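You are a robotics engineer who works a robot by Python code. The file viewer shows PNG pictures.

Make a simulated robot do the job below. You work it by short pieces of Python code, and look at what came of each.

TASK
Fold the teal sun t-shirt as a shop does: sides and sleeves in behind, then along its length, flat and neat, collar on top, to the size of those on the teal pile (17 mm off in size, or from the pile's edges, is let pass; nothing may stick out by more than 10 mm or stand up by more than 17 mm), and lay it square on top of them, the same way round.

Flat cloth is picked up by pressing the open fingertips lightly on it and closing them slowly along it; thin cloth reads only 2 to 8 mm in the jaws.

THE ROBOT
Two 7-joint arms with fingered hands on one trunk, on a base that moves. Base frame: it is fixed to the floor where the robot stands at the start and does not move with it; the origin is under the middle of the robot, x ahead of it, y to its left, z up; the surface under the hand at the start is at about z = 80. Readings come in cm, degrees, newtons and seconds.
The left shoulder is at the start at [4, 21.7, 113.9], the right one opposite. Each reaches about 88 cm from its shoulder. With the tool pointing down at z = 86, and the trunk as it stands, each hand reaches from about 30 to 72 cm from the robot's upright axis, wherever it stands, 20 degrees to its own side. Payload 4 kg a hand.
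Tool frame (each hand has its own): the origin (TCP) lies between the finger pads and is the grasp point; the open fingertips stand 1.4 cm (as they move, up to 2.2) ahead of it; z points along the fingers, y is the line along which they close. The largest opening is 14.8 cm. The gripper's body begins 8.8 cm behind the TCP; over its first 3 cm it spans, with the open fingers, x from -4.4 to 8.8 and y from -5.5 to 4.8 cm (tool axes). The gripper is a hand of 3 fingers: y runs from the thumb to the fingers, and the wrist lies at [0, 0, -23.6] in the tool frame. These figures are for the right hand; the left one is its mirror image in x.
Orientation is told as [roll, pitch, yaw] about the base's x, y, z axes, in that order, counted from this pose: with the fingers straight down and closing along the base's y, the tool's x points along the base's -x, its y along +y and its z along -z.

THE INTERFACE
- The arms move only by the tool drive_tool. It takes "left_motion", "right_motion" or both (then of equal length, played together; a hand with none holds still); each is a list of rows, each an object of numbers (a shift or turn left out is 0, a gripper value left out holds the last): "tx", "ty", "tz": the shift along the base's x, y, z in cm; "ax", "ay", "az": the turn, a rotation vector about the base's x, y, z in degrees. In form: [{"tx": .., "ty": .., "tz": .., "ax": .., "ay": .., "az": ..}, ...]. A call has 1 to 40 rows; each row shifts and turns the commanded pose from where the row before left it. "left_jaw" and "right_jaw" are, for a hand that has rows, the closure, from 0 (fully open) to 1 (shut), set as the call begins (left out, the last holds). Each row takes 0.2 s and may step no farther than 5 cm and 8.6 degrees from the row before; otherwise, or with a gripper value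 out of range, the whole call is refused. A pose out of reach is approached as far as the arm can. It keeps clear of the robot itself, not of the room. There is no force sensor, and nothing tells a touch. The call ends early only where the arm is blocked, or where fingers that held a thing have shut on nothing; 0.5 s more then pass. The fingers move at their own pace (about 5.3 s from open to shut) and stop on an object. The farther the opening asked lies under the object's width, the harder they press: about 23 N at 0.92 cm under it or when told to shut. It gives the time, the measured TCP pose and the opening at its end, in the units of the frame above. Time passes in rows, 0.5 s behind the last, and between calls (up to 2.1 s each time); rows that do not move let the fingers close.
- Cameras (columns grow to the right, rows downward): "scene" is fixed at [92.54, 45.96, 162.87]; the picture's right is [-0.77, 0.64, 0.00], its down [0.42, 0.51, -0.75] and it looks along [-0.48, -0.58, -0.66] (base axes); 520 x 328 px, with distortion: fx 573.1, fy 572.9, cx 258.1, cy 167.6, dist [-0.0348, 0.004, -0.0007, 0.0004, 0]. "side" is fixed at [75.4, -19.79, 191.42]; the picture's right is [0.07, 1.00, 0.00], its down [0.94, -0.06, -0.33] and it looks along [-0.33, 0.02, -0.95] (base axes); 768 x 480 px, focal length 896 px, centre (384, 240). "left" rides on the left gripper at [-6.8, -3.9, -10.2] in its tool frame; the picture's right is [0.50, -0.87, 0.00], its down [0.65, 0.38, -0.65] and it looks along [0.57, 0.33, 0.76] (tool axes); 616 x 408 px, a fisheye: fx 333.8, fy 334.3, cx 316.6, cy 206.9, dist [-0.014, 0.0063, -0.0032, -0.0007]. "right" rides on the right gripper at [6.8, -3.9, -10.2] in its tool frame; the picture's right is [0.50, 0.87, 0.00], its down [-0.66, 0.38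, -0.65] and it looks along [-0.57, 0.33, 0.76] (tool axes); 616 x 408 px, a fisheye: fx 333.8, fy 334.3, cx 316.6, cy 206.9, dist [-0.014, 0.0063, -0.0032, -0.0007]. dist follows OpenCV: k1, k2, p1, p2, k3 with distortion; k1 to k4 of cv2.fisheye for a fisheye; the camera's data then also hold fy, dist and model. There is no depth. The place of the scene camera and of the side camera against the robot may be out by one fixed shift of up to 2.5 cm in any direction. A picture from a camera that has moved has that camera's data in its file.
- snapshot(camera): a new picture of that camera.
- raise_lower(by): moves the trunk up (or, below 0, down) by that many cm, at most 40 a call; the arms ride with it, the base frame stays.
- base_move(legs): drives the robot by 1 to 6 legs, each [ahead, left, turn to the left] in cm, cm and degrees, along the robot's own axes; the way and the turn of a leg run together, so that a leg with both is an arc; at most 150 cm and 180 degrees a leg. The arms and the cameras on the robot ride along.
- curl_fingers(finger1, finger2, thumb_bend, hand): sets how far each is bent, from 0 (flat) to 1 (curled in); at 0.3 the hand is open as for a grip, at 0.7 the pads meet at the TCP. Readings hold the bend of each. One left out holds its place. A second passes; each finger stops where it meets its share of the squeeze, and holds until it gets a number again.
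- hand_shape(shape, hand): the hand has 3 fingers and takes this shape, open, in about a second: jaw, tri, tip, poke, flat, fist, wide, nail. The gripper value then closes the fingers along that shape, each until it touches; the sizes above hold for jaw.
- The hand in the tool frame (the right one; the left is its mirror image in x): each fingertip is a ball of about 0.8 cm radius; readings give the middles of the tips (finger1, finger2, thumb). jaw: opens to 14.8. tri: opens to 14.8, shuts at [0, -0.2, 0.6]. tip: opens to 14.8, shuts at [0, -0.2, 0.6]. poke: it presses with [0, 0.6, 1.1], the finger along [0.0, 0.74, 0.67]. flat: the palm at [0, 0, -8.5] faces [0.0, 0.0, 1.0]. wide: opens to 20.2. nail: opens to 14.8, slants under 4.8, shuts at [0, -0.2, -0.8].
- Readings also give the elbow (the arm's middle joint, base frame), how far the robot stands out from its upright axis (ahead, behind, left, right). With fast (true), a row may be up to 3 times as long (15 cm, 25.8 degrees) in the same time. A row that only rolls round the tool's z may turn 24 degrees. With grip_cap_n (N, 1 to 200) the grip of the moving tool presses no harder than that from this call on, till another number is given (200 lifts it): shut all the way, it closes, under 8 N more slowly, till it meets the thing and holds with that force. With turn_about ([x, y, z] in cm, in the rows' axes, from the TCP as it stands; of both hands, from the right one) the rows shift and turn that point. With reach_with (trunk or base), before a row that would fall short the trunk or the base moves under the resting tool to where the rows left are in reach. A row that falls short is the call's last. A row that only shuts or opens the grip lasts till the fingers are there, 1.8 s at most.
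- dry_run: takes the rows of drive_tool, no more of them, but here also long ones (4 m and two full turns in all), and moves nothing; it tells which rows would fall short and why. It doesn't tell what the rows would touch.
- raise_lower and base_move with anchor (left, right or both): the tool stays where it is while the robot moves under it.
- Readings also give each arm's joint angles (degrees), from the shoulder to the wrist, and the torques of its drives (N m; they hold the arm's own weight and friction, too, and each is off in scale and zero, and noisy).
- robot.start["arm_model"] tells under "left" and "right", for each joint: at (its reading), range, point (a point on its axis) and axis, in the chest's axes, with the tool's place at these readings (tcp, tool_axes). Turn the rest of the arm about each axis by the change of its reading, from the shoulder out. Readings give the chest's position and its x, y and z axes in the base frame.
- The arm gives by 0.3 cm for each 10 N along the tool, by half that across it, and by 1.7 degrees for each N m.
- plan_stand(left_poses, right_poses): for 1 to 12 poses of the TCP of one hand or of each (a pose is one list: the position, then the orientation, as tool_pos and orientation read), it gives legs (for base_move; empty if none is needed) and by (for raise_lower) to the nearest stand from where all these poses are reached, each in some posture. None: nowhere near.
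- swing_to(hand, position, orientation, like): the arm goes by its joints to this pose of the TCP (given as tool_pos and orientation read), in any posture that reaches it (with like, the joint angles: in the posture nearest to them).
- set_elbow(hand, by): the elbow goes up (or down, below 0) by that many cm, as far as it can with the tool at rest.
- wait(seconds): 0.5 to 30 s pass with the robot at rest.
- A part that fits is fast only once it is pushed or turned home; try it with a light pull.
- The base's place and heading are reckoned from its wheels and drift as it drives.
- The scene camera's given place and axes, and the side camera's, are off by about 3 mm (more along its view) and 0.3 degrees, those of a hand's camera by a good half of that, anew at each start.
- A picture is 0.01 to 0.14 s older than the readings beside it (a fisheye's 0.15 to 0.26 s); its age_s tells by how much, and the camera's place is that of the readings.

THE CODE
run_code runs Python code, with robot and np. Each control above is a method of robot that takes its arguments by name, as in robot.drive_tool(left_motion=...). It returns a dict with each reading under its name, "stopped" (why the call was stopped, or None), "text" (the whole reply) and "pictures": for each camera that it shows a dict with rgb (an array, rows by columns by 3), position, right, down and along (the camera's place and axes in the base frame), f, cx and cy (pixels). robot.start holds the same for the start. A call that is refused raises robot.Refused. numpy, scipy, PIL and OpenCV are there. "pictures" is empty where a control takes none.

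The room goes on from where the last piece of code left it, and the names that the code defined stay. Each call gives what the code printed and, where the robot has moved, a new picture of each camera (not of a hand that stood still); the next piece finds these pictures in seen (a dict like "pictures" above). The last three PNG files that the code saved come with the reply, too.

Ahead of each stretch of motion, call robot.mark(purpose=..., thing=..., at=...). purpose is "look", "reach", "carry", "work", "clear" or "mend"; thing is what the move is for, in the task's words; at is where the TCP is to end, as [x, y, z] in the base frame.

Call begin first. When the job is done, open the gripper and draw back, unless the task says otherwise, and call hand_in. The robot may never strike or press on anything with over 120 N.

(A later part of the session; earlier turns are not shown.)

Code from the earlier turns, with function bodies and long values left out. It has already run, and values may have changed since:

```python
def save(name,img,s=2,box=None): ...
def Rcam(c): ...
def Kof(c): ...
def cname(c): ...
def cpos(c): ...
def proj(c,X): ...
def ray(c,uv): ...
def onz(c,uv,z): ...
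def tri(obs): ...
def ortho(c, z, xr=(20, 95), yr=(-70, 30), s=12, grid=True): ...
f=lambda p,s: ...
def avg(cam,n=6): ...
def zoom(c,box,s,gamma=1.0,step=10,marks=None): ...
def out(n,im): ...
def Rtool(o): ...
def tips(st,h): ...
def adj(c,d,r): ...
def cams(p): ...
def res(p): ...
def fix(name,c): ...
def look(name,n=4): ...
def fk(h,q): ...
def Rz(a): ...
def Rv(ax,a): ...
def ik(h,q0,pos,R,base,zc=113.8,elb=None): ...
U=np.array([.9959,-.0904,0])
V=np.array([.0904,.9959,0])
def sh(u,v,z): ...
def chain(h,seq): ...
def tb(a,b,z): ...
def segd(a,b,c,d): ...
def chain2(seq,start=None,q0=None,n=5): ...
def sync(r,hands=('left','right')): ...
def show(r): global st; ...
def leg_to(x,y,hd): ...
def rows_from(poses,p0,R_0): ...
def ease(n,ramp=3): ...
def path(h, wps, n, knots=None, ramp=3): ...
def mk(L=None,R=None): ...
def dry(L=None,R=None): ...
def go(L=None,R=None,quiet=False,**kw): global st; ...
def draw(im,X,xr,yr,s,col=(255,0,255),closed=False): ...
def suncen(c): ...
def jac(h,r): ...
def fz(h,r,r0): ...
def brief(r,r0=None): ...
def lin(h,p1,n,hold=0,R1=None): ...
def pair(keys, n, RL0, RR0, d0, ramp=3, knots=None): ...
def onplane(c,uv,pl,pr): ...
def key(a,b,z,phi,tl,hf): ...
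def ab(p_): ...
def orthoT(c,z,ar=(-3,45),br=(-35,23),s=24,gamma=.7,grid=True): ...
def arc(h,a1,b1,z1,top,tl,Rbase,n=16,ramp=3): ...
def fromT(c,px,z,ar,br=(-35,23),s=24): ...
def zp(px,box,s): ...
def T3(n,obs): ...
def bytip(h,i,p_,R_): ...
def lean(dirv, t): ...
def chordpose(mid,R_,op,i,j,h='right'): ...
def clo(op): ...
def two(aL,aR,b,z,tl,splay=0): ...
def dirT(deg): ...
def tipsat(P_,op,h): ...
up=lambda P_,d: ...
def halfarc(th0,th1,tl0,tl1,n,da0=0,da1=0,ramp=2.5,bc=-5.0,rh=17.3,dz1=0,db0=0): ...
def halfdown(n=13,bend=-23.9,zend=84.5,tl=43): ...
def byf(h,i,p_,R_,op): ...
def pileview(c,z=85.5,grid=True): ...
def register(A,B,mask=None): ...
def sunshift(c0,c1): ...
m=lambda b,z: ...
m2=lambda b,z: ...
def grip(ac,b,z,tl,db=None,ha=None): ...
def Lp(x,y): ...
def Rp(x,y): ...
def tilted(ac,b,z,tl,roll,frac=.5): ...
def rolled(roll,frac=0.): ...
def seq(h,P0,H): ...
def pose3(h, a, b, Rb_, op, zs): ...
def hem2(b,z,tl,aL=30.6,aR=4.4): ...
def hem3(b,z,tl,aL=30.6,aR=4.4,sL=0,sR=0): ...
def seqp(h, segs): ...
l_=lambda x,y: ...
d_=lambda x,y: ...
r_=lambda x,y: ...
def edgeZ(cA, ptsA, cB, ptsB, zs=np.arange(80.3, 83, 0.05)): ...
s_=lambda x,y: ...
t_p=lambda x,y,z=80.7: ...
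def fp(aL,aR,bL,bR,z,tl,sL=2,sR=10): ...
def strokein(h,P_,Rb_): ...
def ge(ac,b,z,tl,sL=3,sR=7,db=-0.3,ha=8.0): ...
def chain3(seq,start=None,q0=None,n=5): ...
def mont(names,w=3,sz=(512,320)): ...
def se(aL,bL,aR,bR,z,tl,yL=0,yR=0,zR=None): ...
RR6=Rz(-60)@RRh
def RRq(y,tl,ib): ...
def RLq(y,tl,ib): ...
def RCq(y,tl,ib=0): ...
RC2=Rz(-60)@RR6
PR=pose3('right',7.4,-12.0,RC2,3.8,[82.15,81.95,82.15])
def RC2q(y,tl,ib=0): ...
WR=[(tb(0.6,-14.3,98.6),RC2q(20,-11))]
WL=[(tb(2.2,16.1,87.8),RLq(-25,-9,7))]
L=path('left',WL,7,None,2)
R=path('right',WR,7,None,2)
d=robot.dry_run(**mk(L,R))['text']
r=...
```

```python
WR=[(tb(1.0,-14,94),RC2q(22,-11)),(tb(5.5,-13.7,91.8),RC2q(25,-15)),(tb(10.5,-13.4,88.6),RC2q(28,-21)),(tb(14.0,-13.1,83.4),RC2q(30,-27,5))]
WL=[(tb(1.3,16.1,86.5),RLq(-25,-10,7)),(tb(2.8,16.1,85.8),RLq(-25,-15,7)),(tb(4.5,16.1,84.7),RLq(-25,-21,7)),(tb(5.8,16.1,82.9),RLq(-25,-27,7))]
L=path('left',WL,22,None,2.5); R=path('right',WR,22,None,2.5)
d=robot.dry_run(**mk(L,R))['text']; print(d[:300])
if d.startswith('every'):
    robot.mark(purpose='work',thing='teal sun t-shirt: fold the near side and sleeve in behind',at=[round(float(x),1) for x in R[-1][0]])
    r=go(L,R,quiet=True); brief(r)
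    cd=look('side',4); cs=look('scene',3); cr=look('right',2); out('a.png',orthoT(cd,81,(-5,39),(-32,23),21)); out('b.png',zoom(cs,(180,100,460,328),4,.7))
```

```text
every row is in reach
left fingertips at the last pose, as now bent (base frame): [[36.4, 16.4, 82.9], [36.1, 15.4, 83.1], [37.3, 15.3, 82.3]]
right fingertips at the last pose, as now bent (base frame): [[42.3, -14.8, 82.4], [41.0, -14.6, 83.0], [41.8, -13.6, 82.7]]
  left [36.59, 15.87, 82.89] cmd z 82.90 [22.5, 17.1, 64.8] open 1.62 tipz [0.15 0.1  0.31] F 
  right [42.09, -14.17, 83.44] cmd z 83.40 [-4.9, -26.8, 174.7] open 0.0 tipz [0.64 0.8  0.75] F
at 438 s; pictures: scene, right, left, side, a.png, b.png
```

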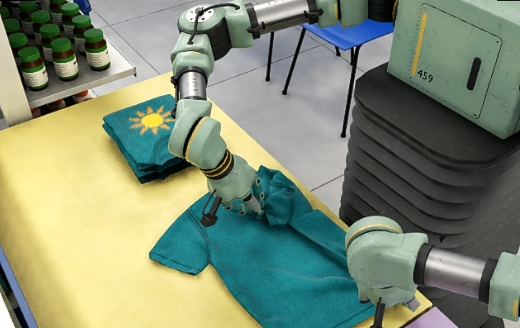

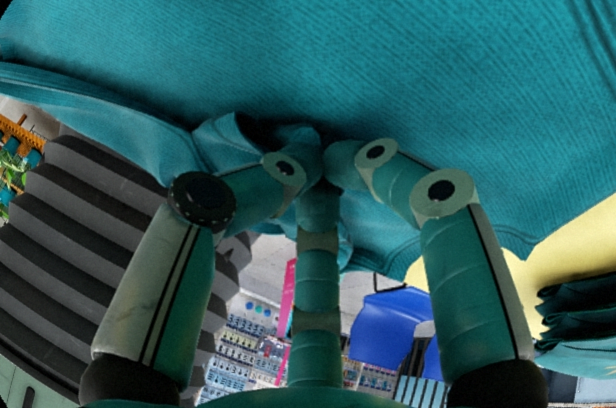

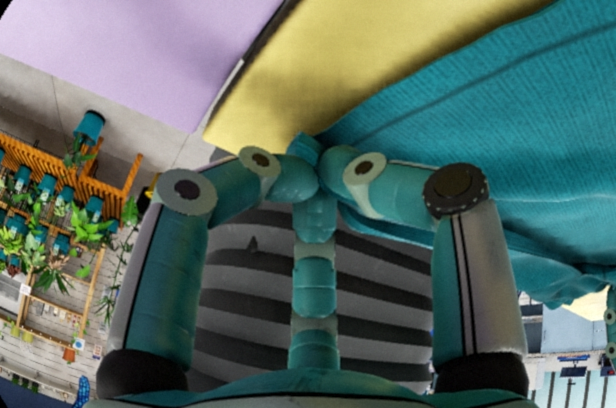

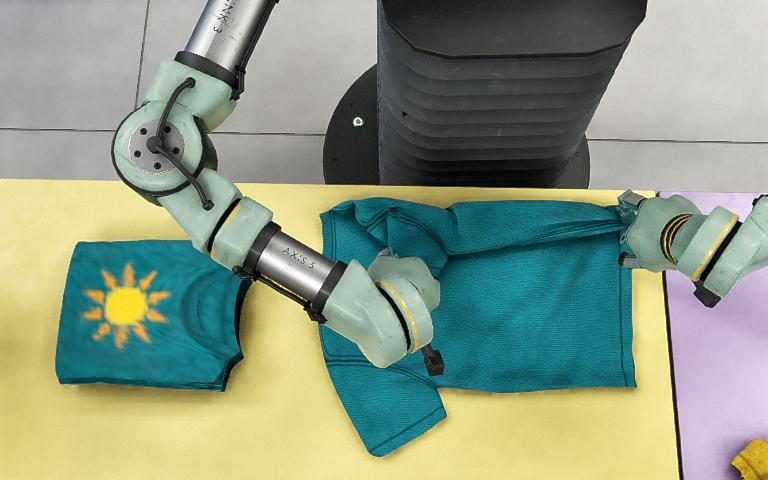

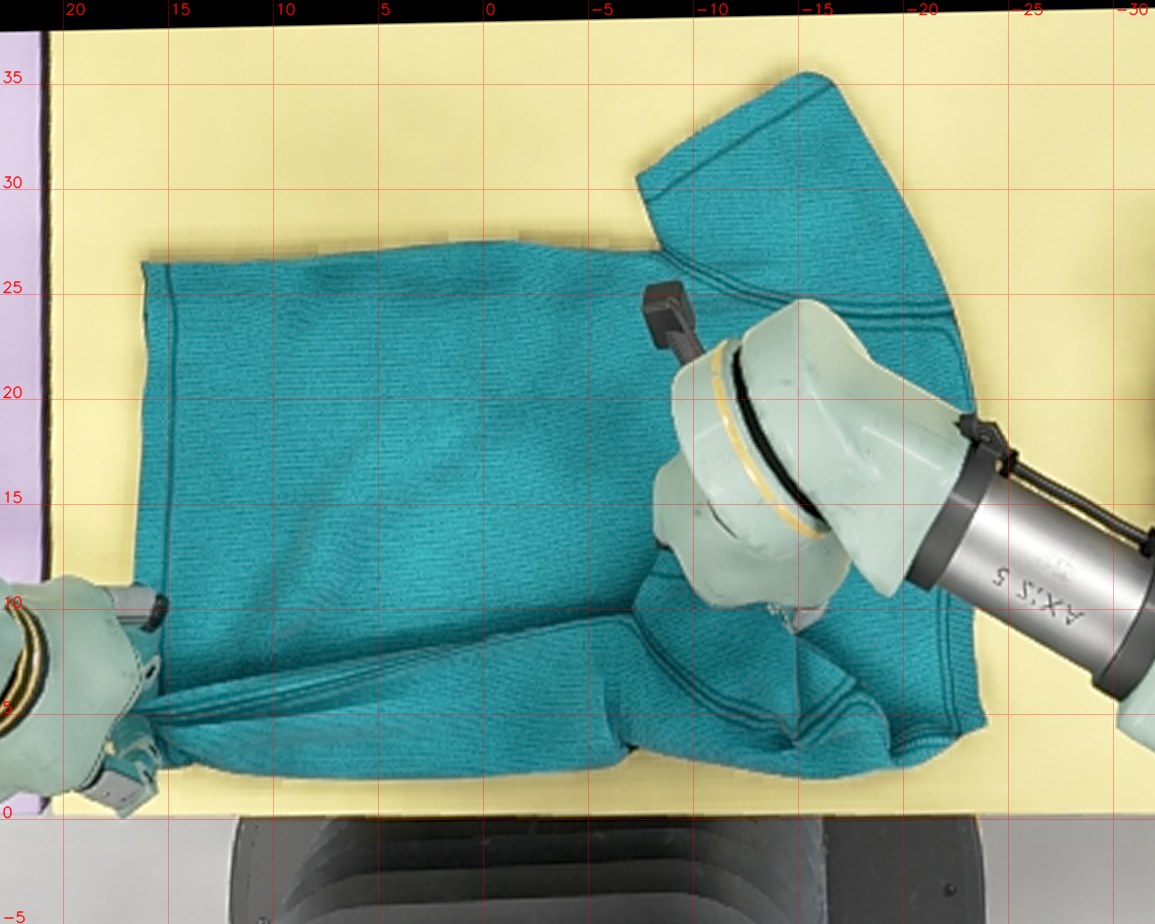

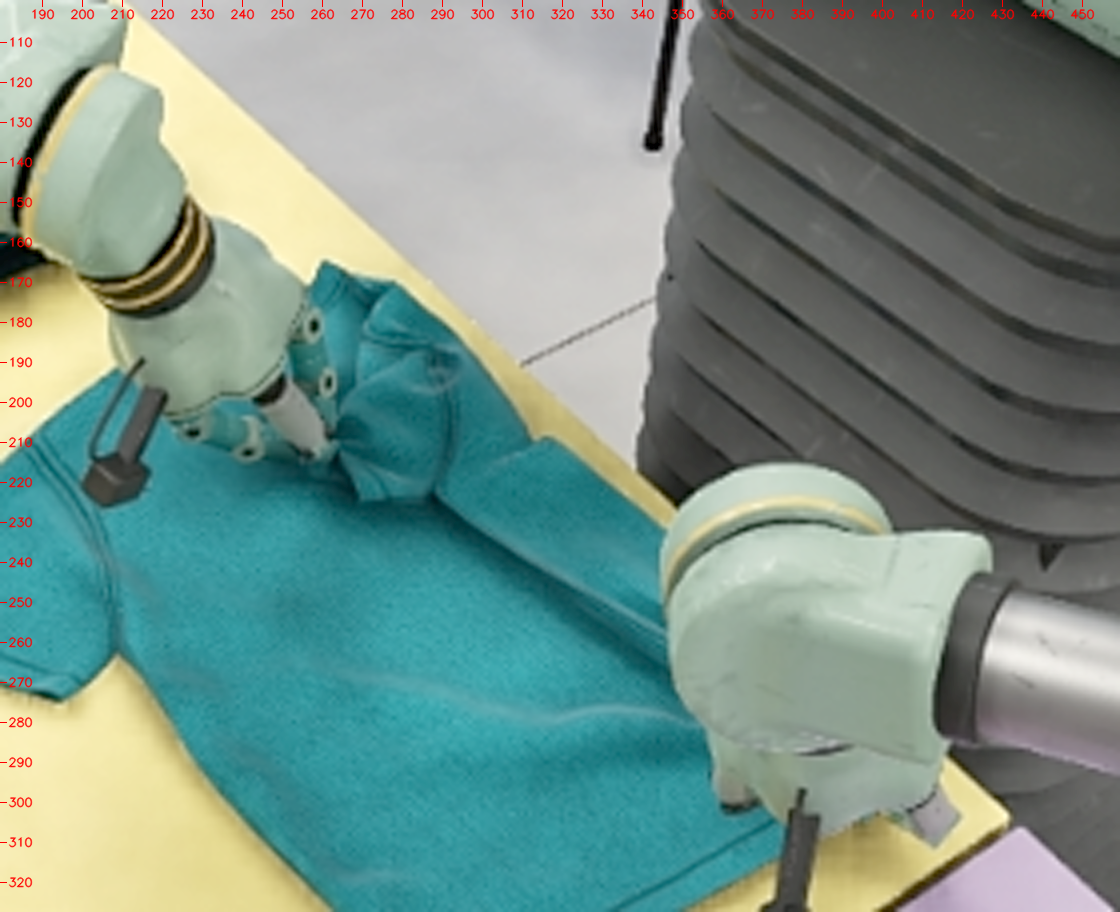

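```python
WR=[(tb(13.9,-14.5,84.0),RC2q(30,-27,5)),(tb(13.7,-15.9,83.3),RC2q(30,-27,5))]
WL=[(tb(5.8,15.6,83),RLq(-25,-27,7)),(tb(5.8,15.1,82.8),RLq(-25,-27,7))]
L=path('left',WL,7,None,2); R=path('right',WR,7,None,2)
r=go(L,R,quiet=True); brief(r)
cd=look('side',4); cs=look('scene',3); out('a.png',orthoT(cd,81,(-5,39),(-32,23),21)); out('b.png',zoom(cs,(180,100,460,328),4,.7))
```

```text
left [36.53, 14.84, 82.86] cmd z 82.80 [22.5, 17.1, 64.8] open 1.62 tipz [0.15 0.1  0.31] F 
  right [41.56, -16.96, 83.28] cmd z 83.30 [-4.9, -26.8, 174.7] open 0.0 tipz [0.67 0.8  0.75] F
at 443 s; pictures: scene, right, left, side, a.png, b.png
```

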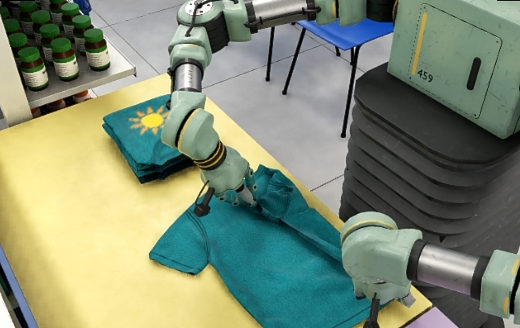

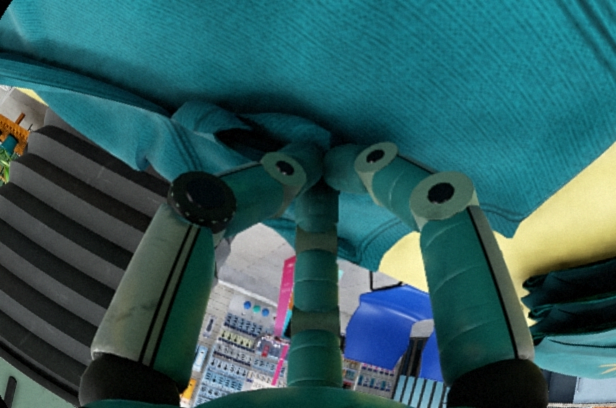

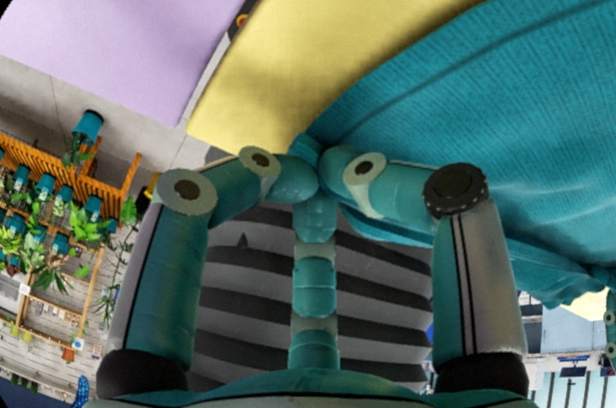

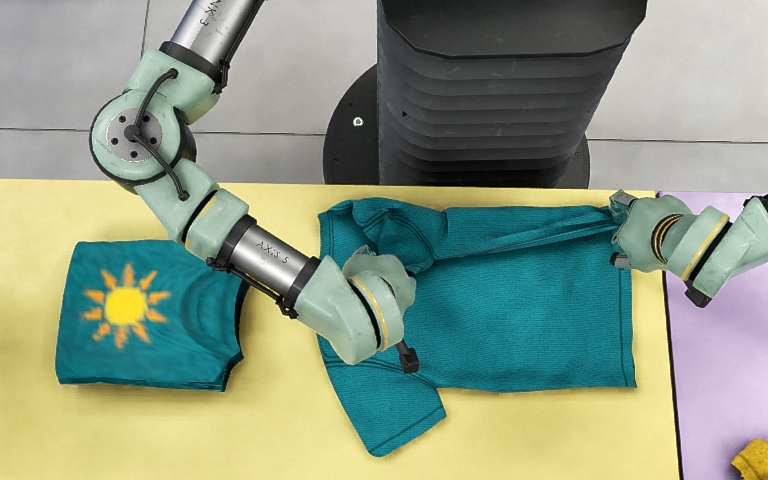

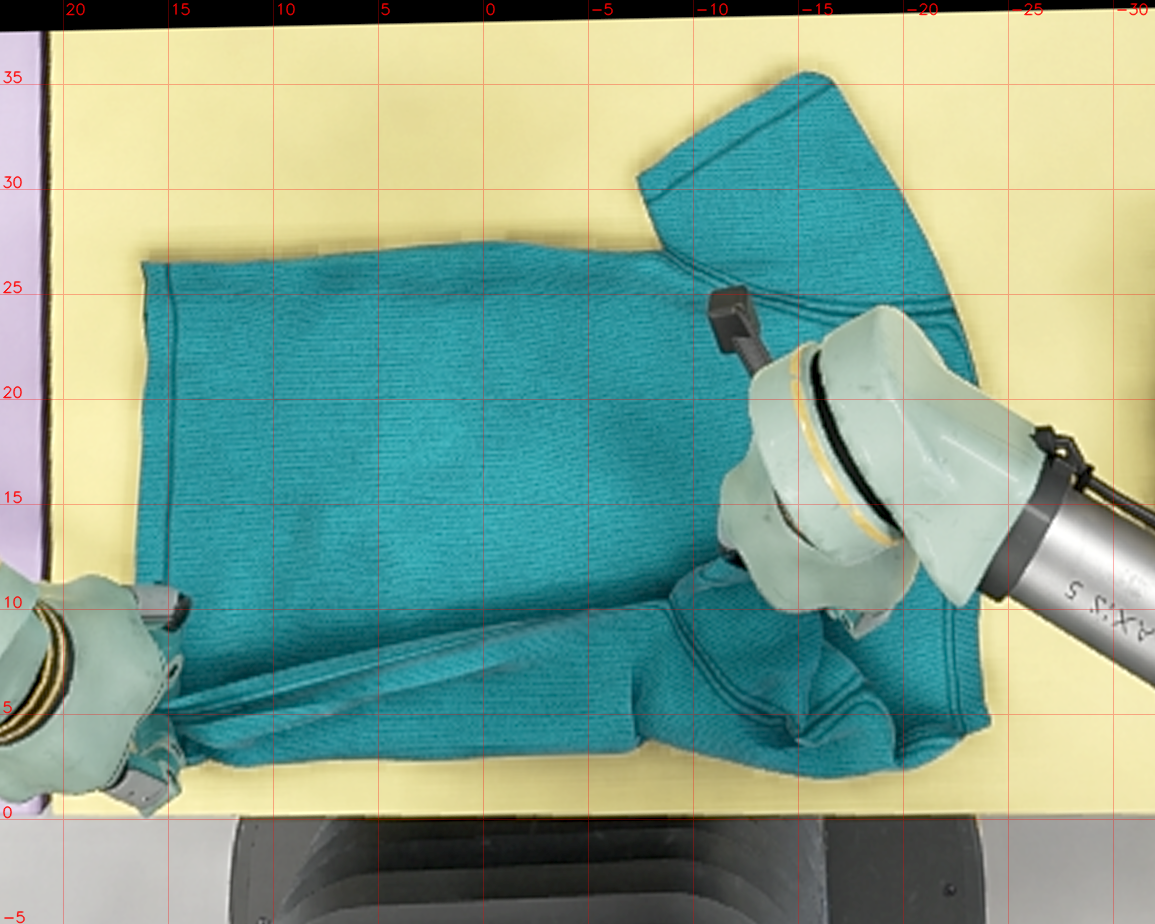

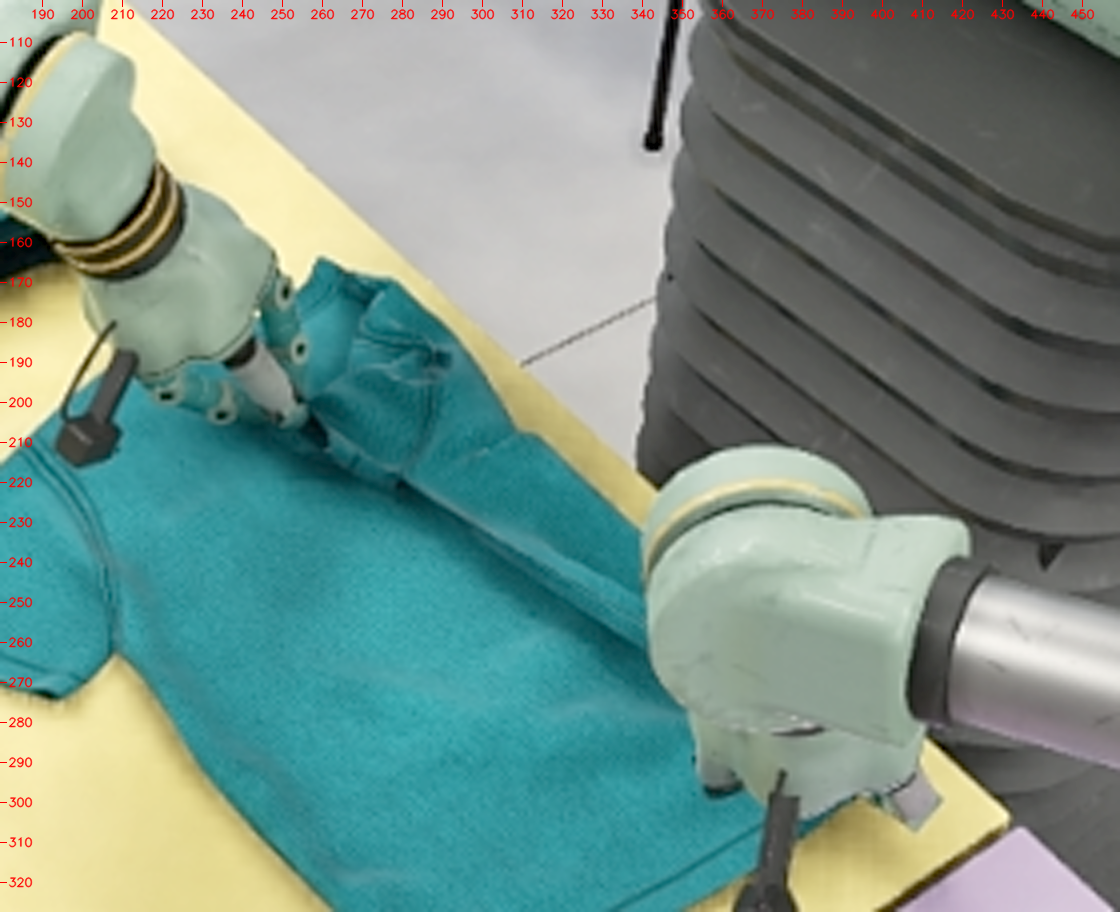

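```python
R=path('right',[(tb(14.0,-13.6,82.9),RC2q(30,-22,5))],4,None,1); R+=[R[-1]]*6
r=go(None,R,quiet=True,right_jaw=clo(5.0))
WR=[(tb(15,-14,86),RC2q(32,-18,5)),(tb(11,-19,90),RC2q(55,-6,6))]
R=path('right',WR,11,None,2.5)
robot.mark(purpose='reach',thing='teal sun t-shirt: near shoulder tip',at=[round(float(x),1) for x in R[-1][0]])
r=go(None,R,quiet=True,right_jaw=clo(3.6)); brief(r)
cd=look('side',4); cs=look('scene',3); cr=look('right',2); out('a.png',orthoT(cs,81.5,(-2,22),(-28,2),36,.6)); out('c.png',zoom(cr,(60,0,560,330),2.3,.7,20))
```

```text
STOPPED time: 448.6
left_tool_pos: [36.5, 14.86, 82.86]
left_orientation: [22.5, 17.1, 64.8]
left_opening: 1.62
left_shape: jaw
left_bend: [0.72, 0.72, 0.66]
left_fingertips: [[-0.53, 0.37, 0.15], [0.62, 0.38, 0.1], [-0.09, -1.03, 0.31]]
left_joint angles: [83.8, 38.5, -100.9, 106.8, -101.6, 98.8, 8.4]
left_joint torques: [9.33, 0.37, 10.52, 0.81, 0.59, 0.24, -0.18]
left_elbow: [35.9, 41.7, 110.5]
right_tool_pos: [42.93, -14.96, 85.49]
right_orientation: [-5.6, -18.4, 176.4]
right_opening: 3.47
right_shape: jaw
right_bend: [0.61, 0.61, 0.61]
right_fingertips: [[2.23, 1.32, 0.44], [-2.26, 1.18, 0.6], [-0.05, -2.57, 0.55]]
right_joint angles: [82.4, 34.8, -90.2, 97.7, -112.7, 108.4, -60.4]
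right_joint
  left [36.5, 14.86, 82.86] cmd z 82.86 [22.5, 17.1, 64.8] open 1.62 tipz [0.15 0.1  0.31] F 
  right [42.93, -14.96, 85.49] cmd z 85.49 [-5.6, -18.4, 176.4] open 3.47 tipz [0.44 0.6  0.55] F
at 449 s; pictures: scene, right, side, a.png, c.png
```

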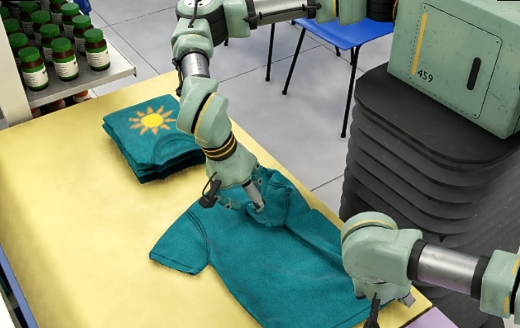

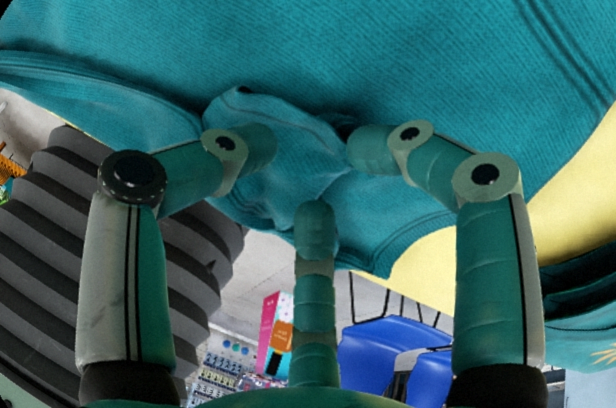

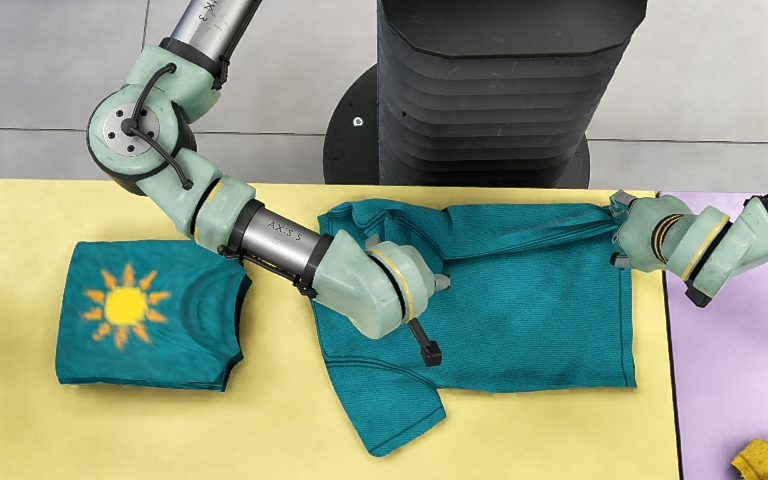

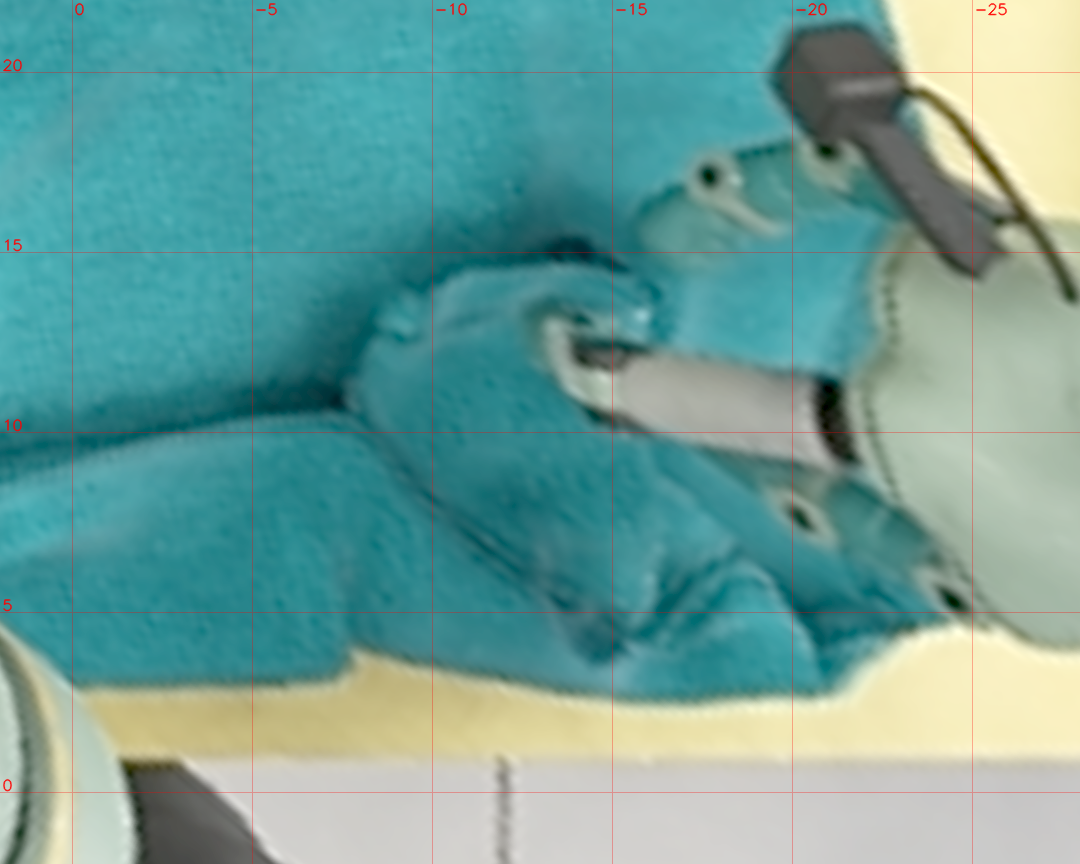

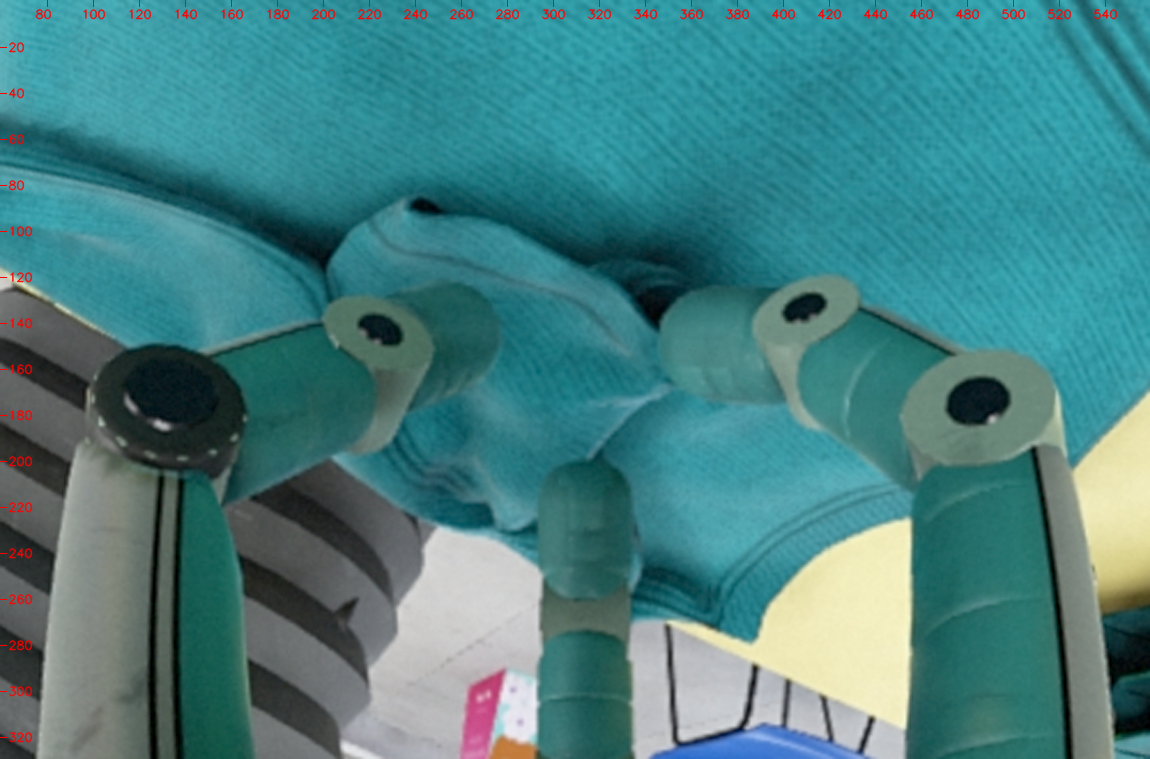

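```python
print(r['stopped'])
WR=[(tb(12.5,-17,89),RC2q(45,-10,6)),(tb(9,-20.5,90),RC2q(60,-4,6))]
R=path('right',WR,10,None,2.5)
r=go(None,R,quiet=True); brief(r)
cd=look('side',4); cs=look('scene',3); cr=look('right',2); out('a.png',orthoT(cs,81.5,(-2,22),(-28,2),36,.6)); out('c.png',zoom(cr,(60,0,560,330),2.3,.7,20))
```

```text
stopped in row 5 (right hand): the held thing left the tool; the commanded pose is now the measured one
  left [36.51, 14.82, 82.86] cmd z 82.86 [22.5, 17.1, 64.8] open 1.62 tipz [0.15 0.1  0.31] F 
  right [36.44, -21.33, 89.97] cmd z 90.00 [-7.3, -0.4, -155.2] open 3.61 tipz [0.6  0.52 0.55] F
at 451 s; pictures: scene, right, side, a.png, c.png
```

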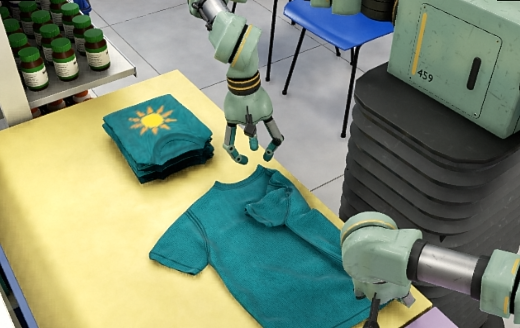

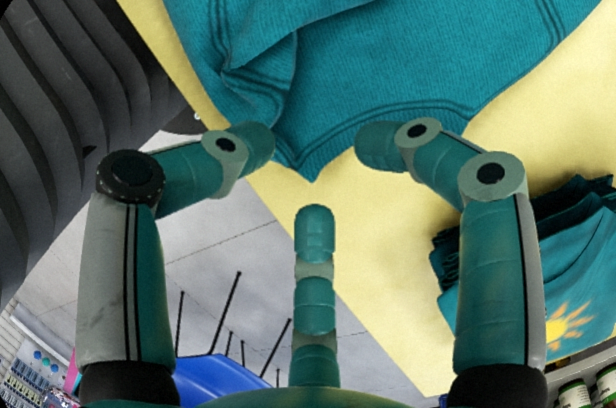

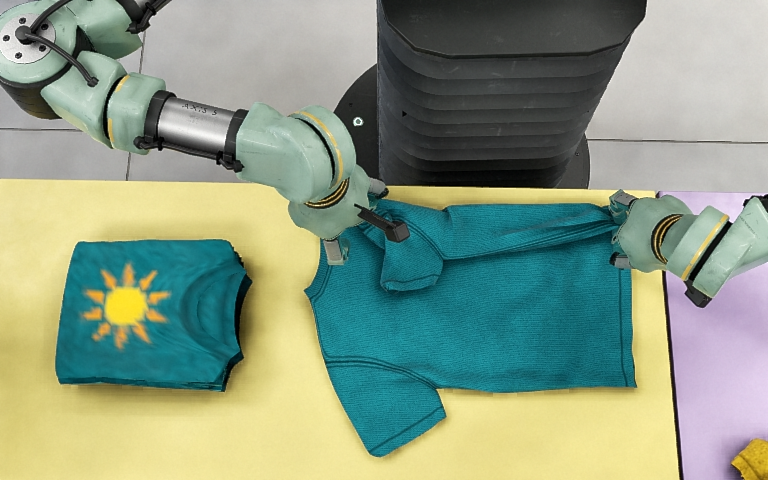

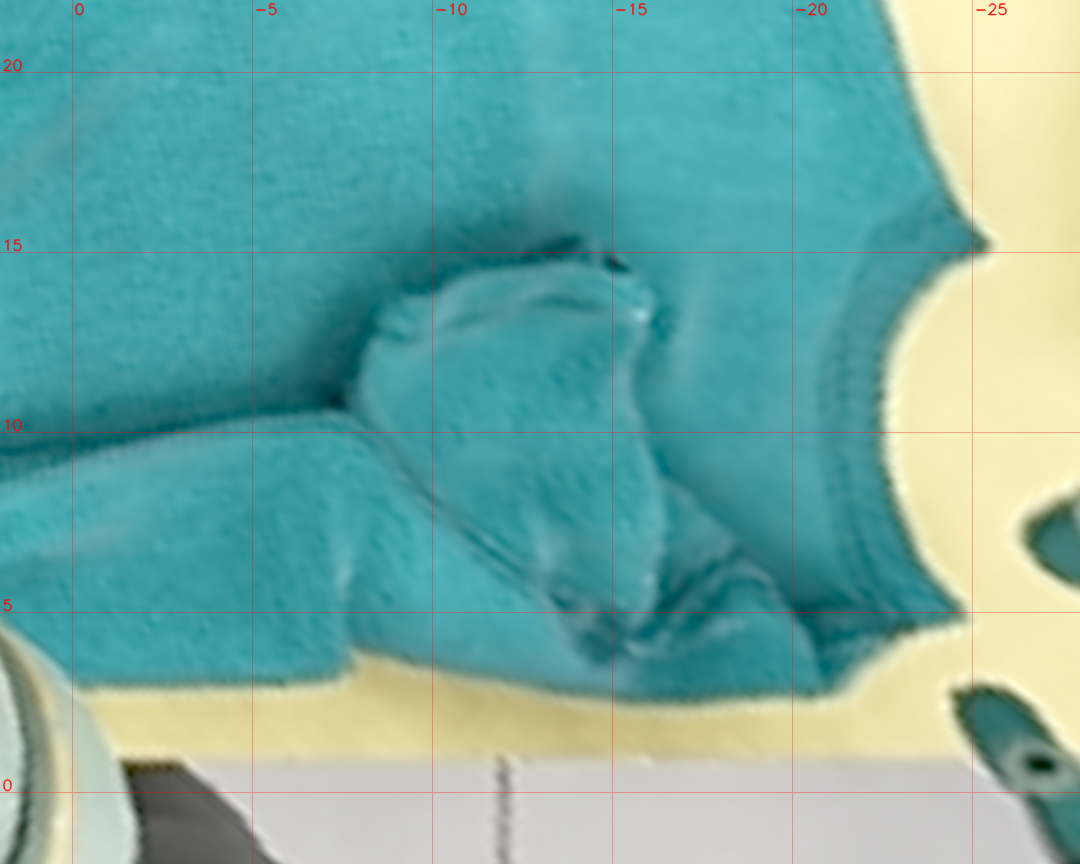

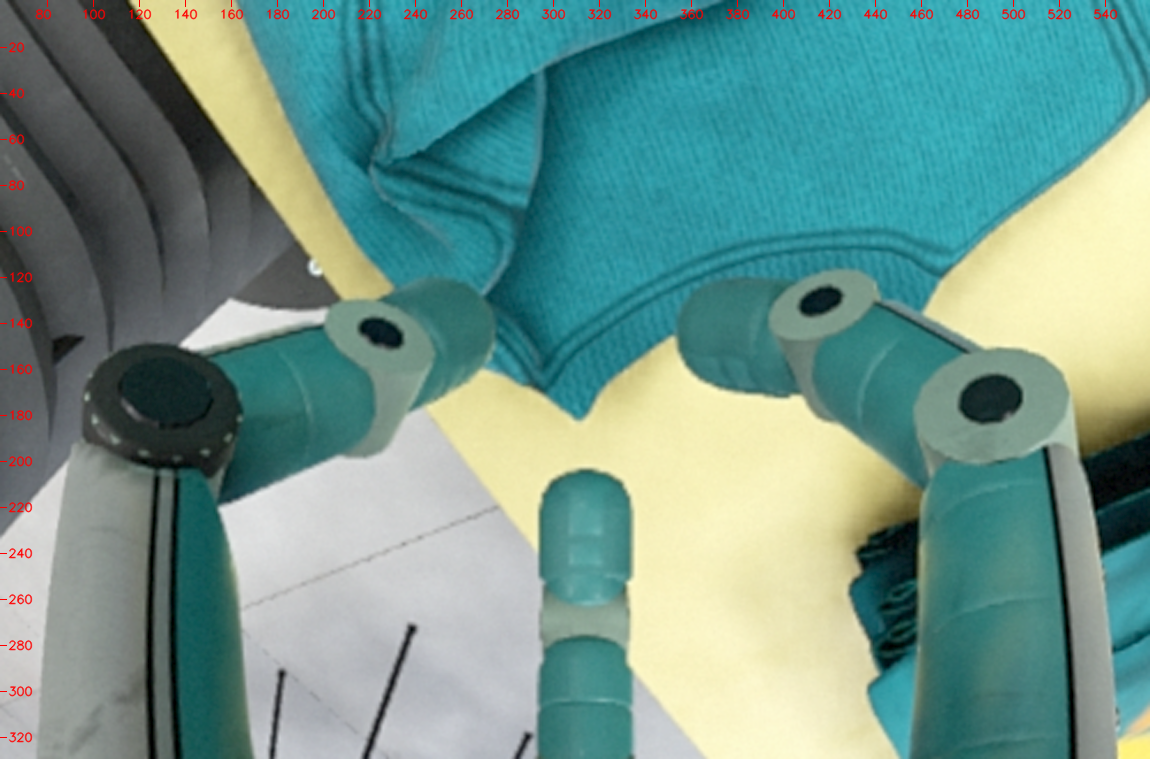

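```python
T3('sh tip',[(cr,(287,90)),(cs,(271.5,184))]); T3('apex',[(cr,(222,70)),(cs,(289,189))]); T3('neck n',[(cr,(312,181)),(cs,(259.5,165))]);T3('neck f',[(cd,(305,290)),(cs,(215.5,180.5))])
out('b.png',zoom(cs,(230,155,330,240),11,.6))
```

```text
sh tip [  6.69 -18.22  81.45] [0.55, 0.55]
apex [  3.98 -15.2   81.  ] [0.22, 0.22]
neck n [  4.94 -24.67  81.27] [0.28, 0.28]
neck f [ 15.21 -25.29  81.75] [0.06, 0.06]
at 451 s; pictures: b.png
```

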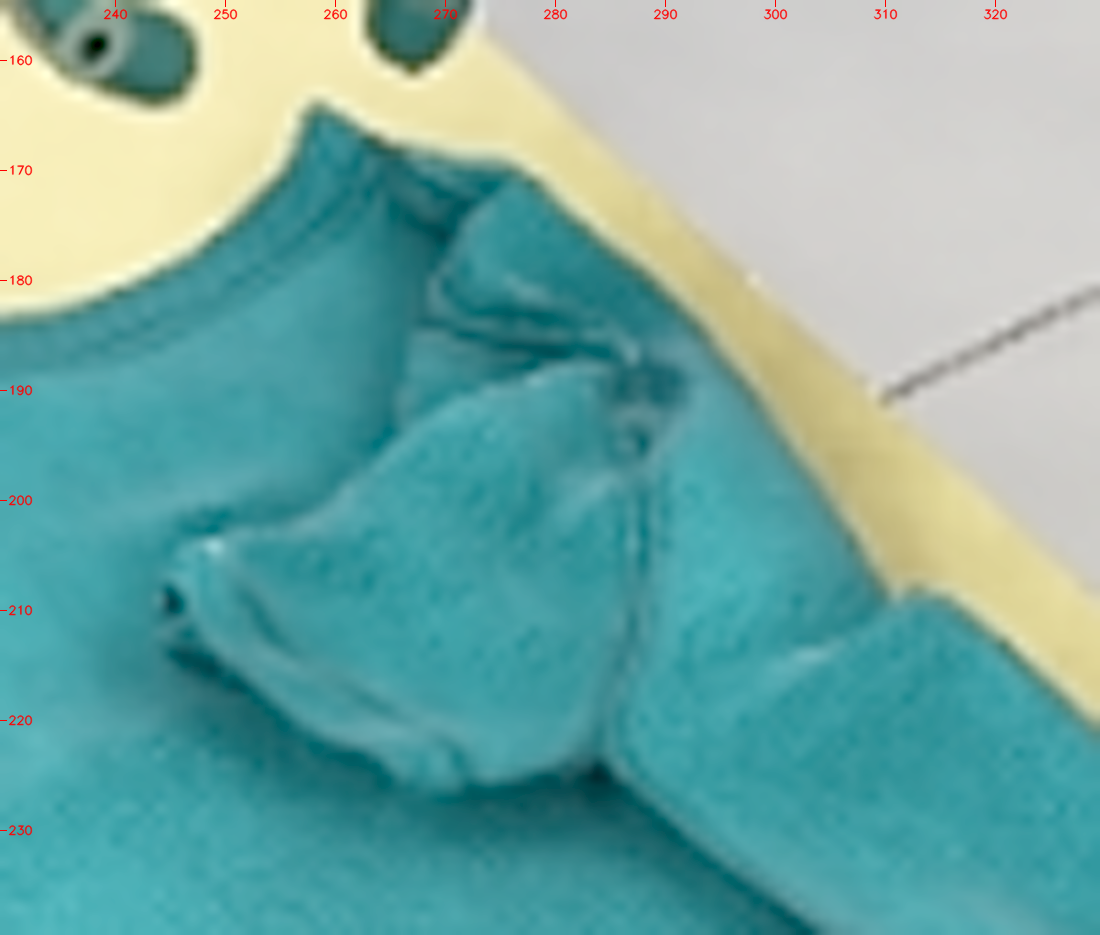

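```python
T3('sh tip',[(cr,(287,90)),(cs,(268,184))])
PR=pose3('right',5.7,-18.7,RR6,3.0,[81.35,81.4,81.6]); print(tipsat(PR,3.0,'right'))
R=path('right',[up(PR,3.5),PR],11,[0,.6,1],2)
d=robot.dry_run(**mk(None,R))['text']; print(d[:300])
if d.startswith('every'):
    robot.mark(purpose='reach',thing='teal sun t-shirt: near shoulder tip',at=[round(float(x),1) for x in R[-1][0]])
    r=go(None,R,quiet=True,right_jaw=clo(3.0)); brief(r)
    cr=look('right',2); out('c.png',zoom(cr,(160,20,480,290),3.4,.6,20))
```

```text
sh tip [  7.13 -18.28  81.78] [0.21, 0.21]
[[  8.   -18.7   81.35]
 [  4.55 -20.69  81.4 ]
 [  4.55 -16.71  81.6 ]]
every row is in reach
right fingertips at the last pose, as now bent (base frame): [[35.9, -19.4, 81.3], [31.9, -21.3, 81.4], [32.2, -16.8, 81.6]]
  left [36.5, 14.83, 82.86] cmd z 82.86 [22.5, 17.1, 64.8] open 1.62 tipz [0.15 0.1  0.31] F 
  right [33.31, -19.23, 82.05] cmd z 82.05 [-3.9, -0.7, -155.4] open 3.09 tipz [0.59 0.57 0.65] F
at 454 s; pictures: scene, right, side, c.png
```

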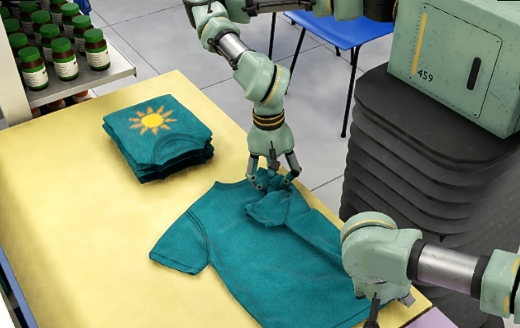

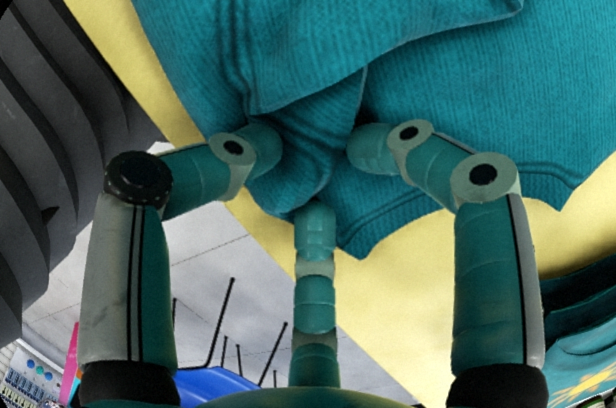

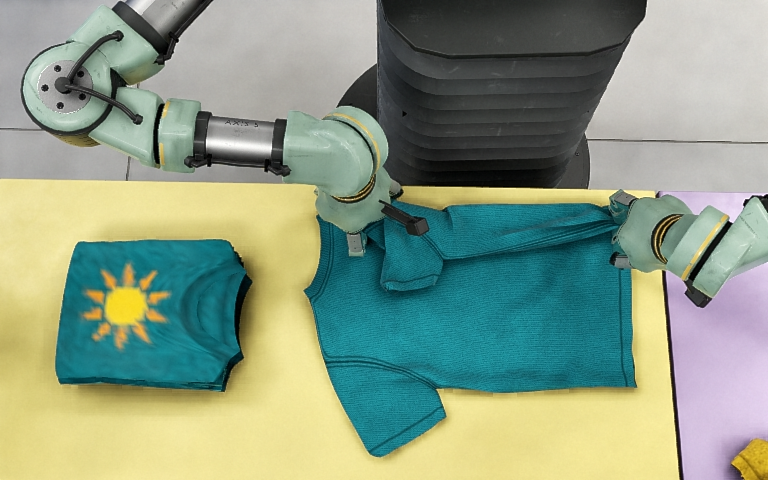

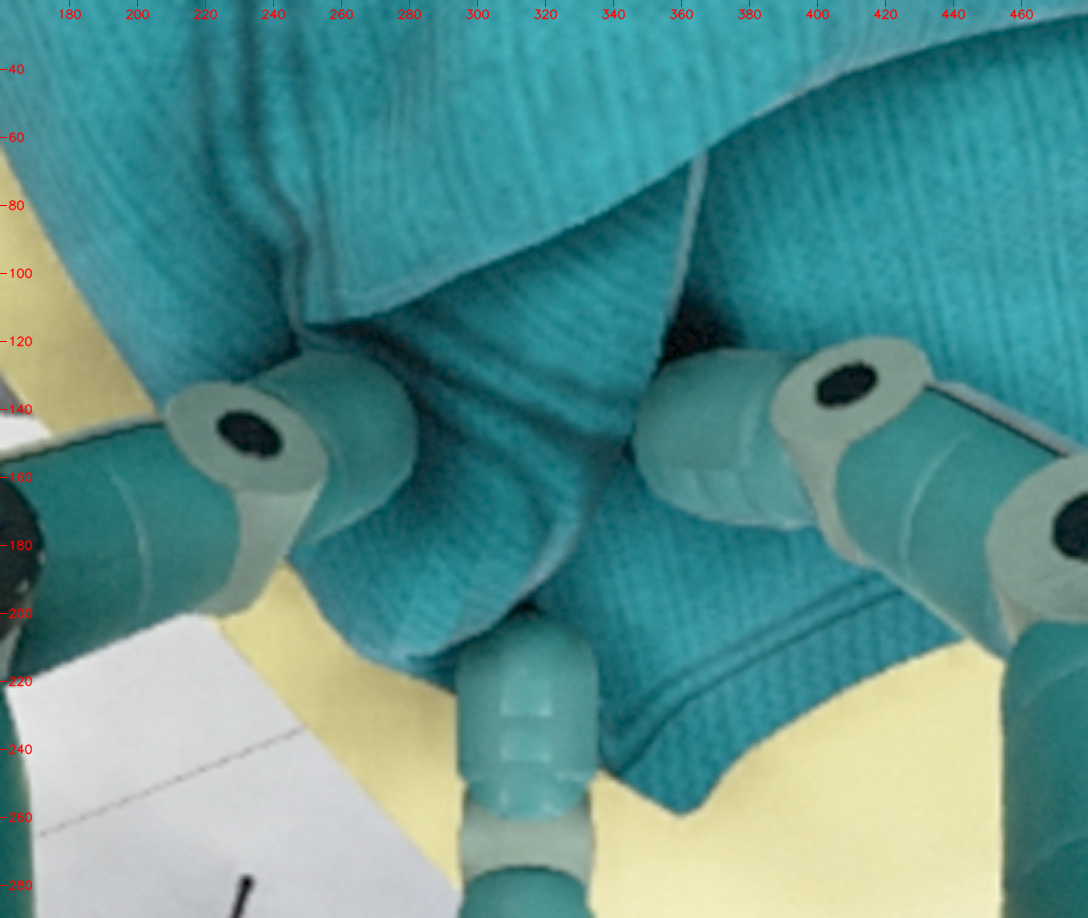

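```python
R=lin('right',PR[0]+[0,0,0.02],1,7)
r=go(None,R,quiet=True,right_jaw=1); print(r['right_fingertips'],r['right_opening'])
RS_=lean(V,10)@Rz(-12)@RR6
WR=[(tb(5.3,-19.8,84.2),lean(V,5)@Rz(-5)@RR6),(tb(5.0,-22.2,84.0),RS_),(tb(5.4,-22.3,82.8),RS_)]
R=path('right',WR,12,None,2)
robot.mark(purpose='work',thing='teal sun t-shirt: draw the near fold straight',at=[round(float(x),1) for x in R[-1][0]])
r=go(None,R,quiet=True); brief(r)
cd=look('side',4); cs=look('scene',3); out('a.png',orthoT(cd,81,(-5,39),(-32,23),21)); out('b.png',zoom(cs,(180,100,460,328),4,.7))
```

```text
[[0.73, 0.66, 0.73], [-0.72, 0.65, 0.69], [0.02, -0.58, 0.73]] 0.0
  left [36.5, 14.81, 82.86] cmd z 82.86 [22.5, 17.1, 64.8] open 1.62 tipz [0.15 0.1  0.31] F 
  right [32.71, -22.73, 82.8] cmd z 82.80 [-9.6, 3.3, -167.5] open 0.0 tipz [0.73 0.69 0.73] F
at 461 s; pictures: scene, right, side, a.png, b.png
```

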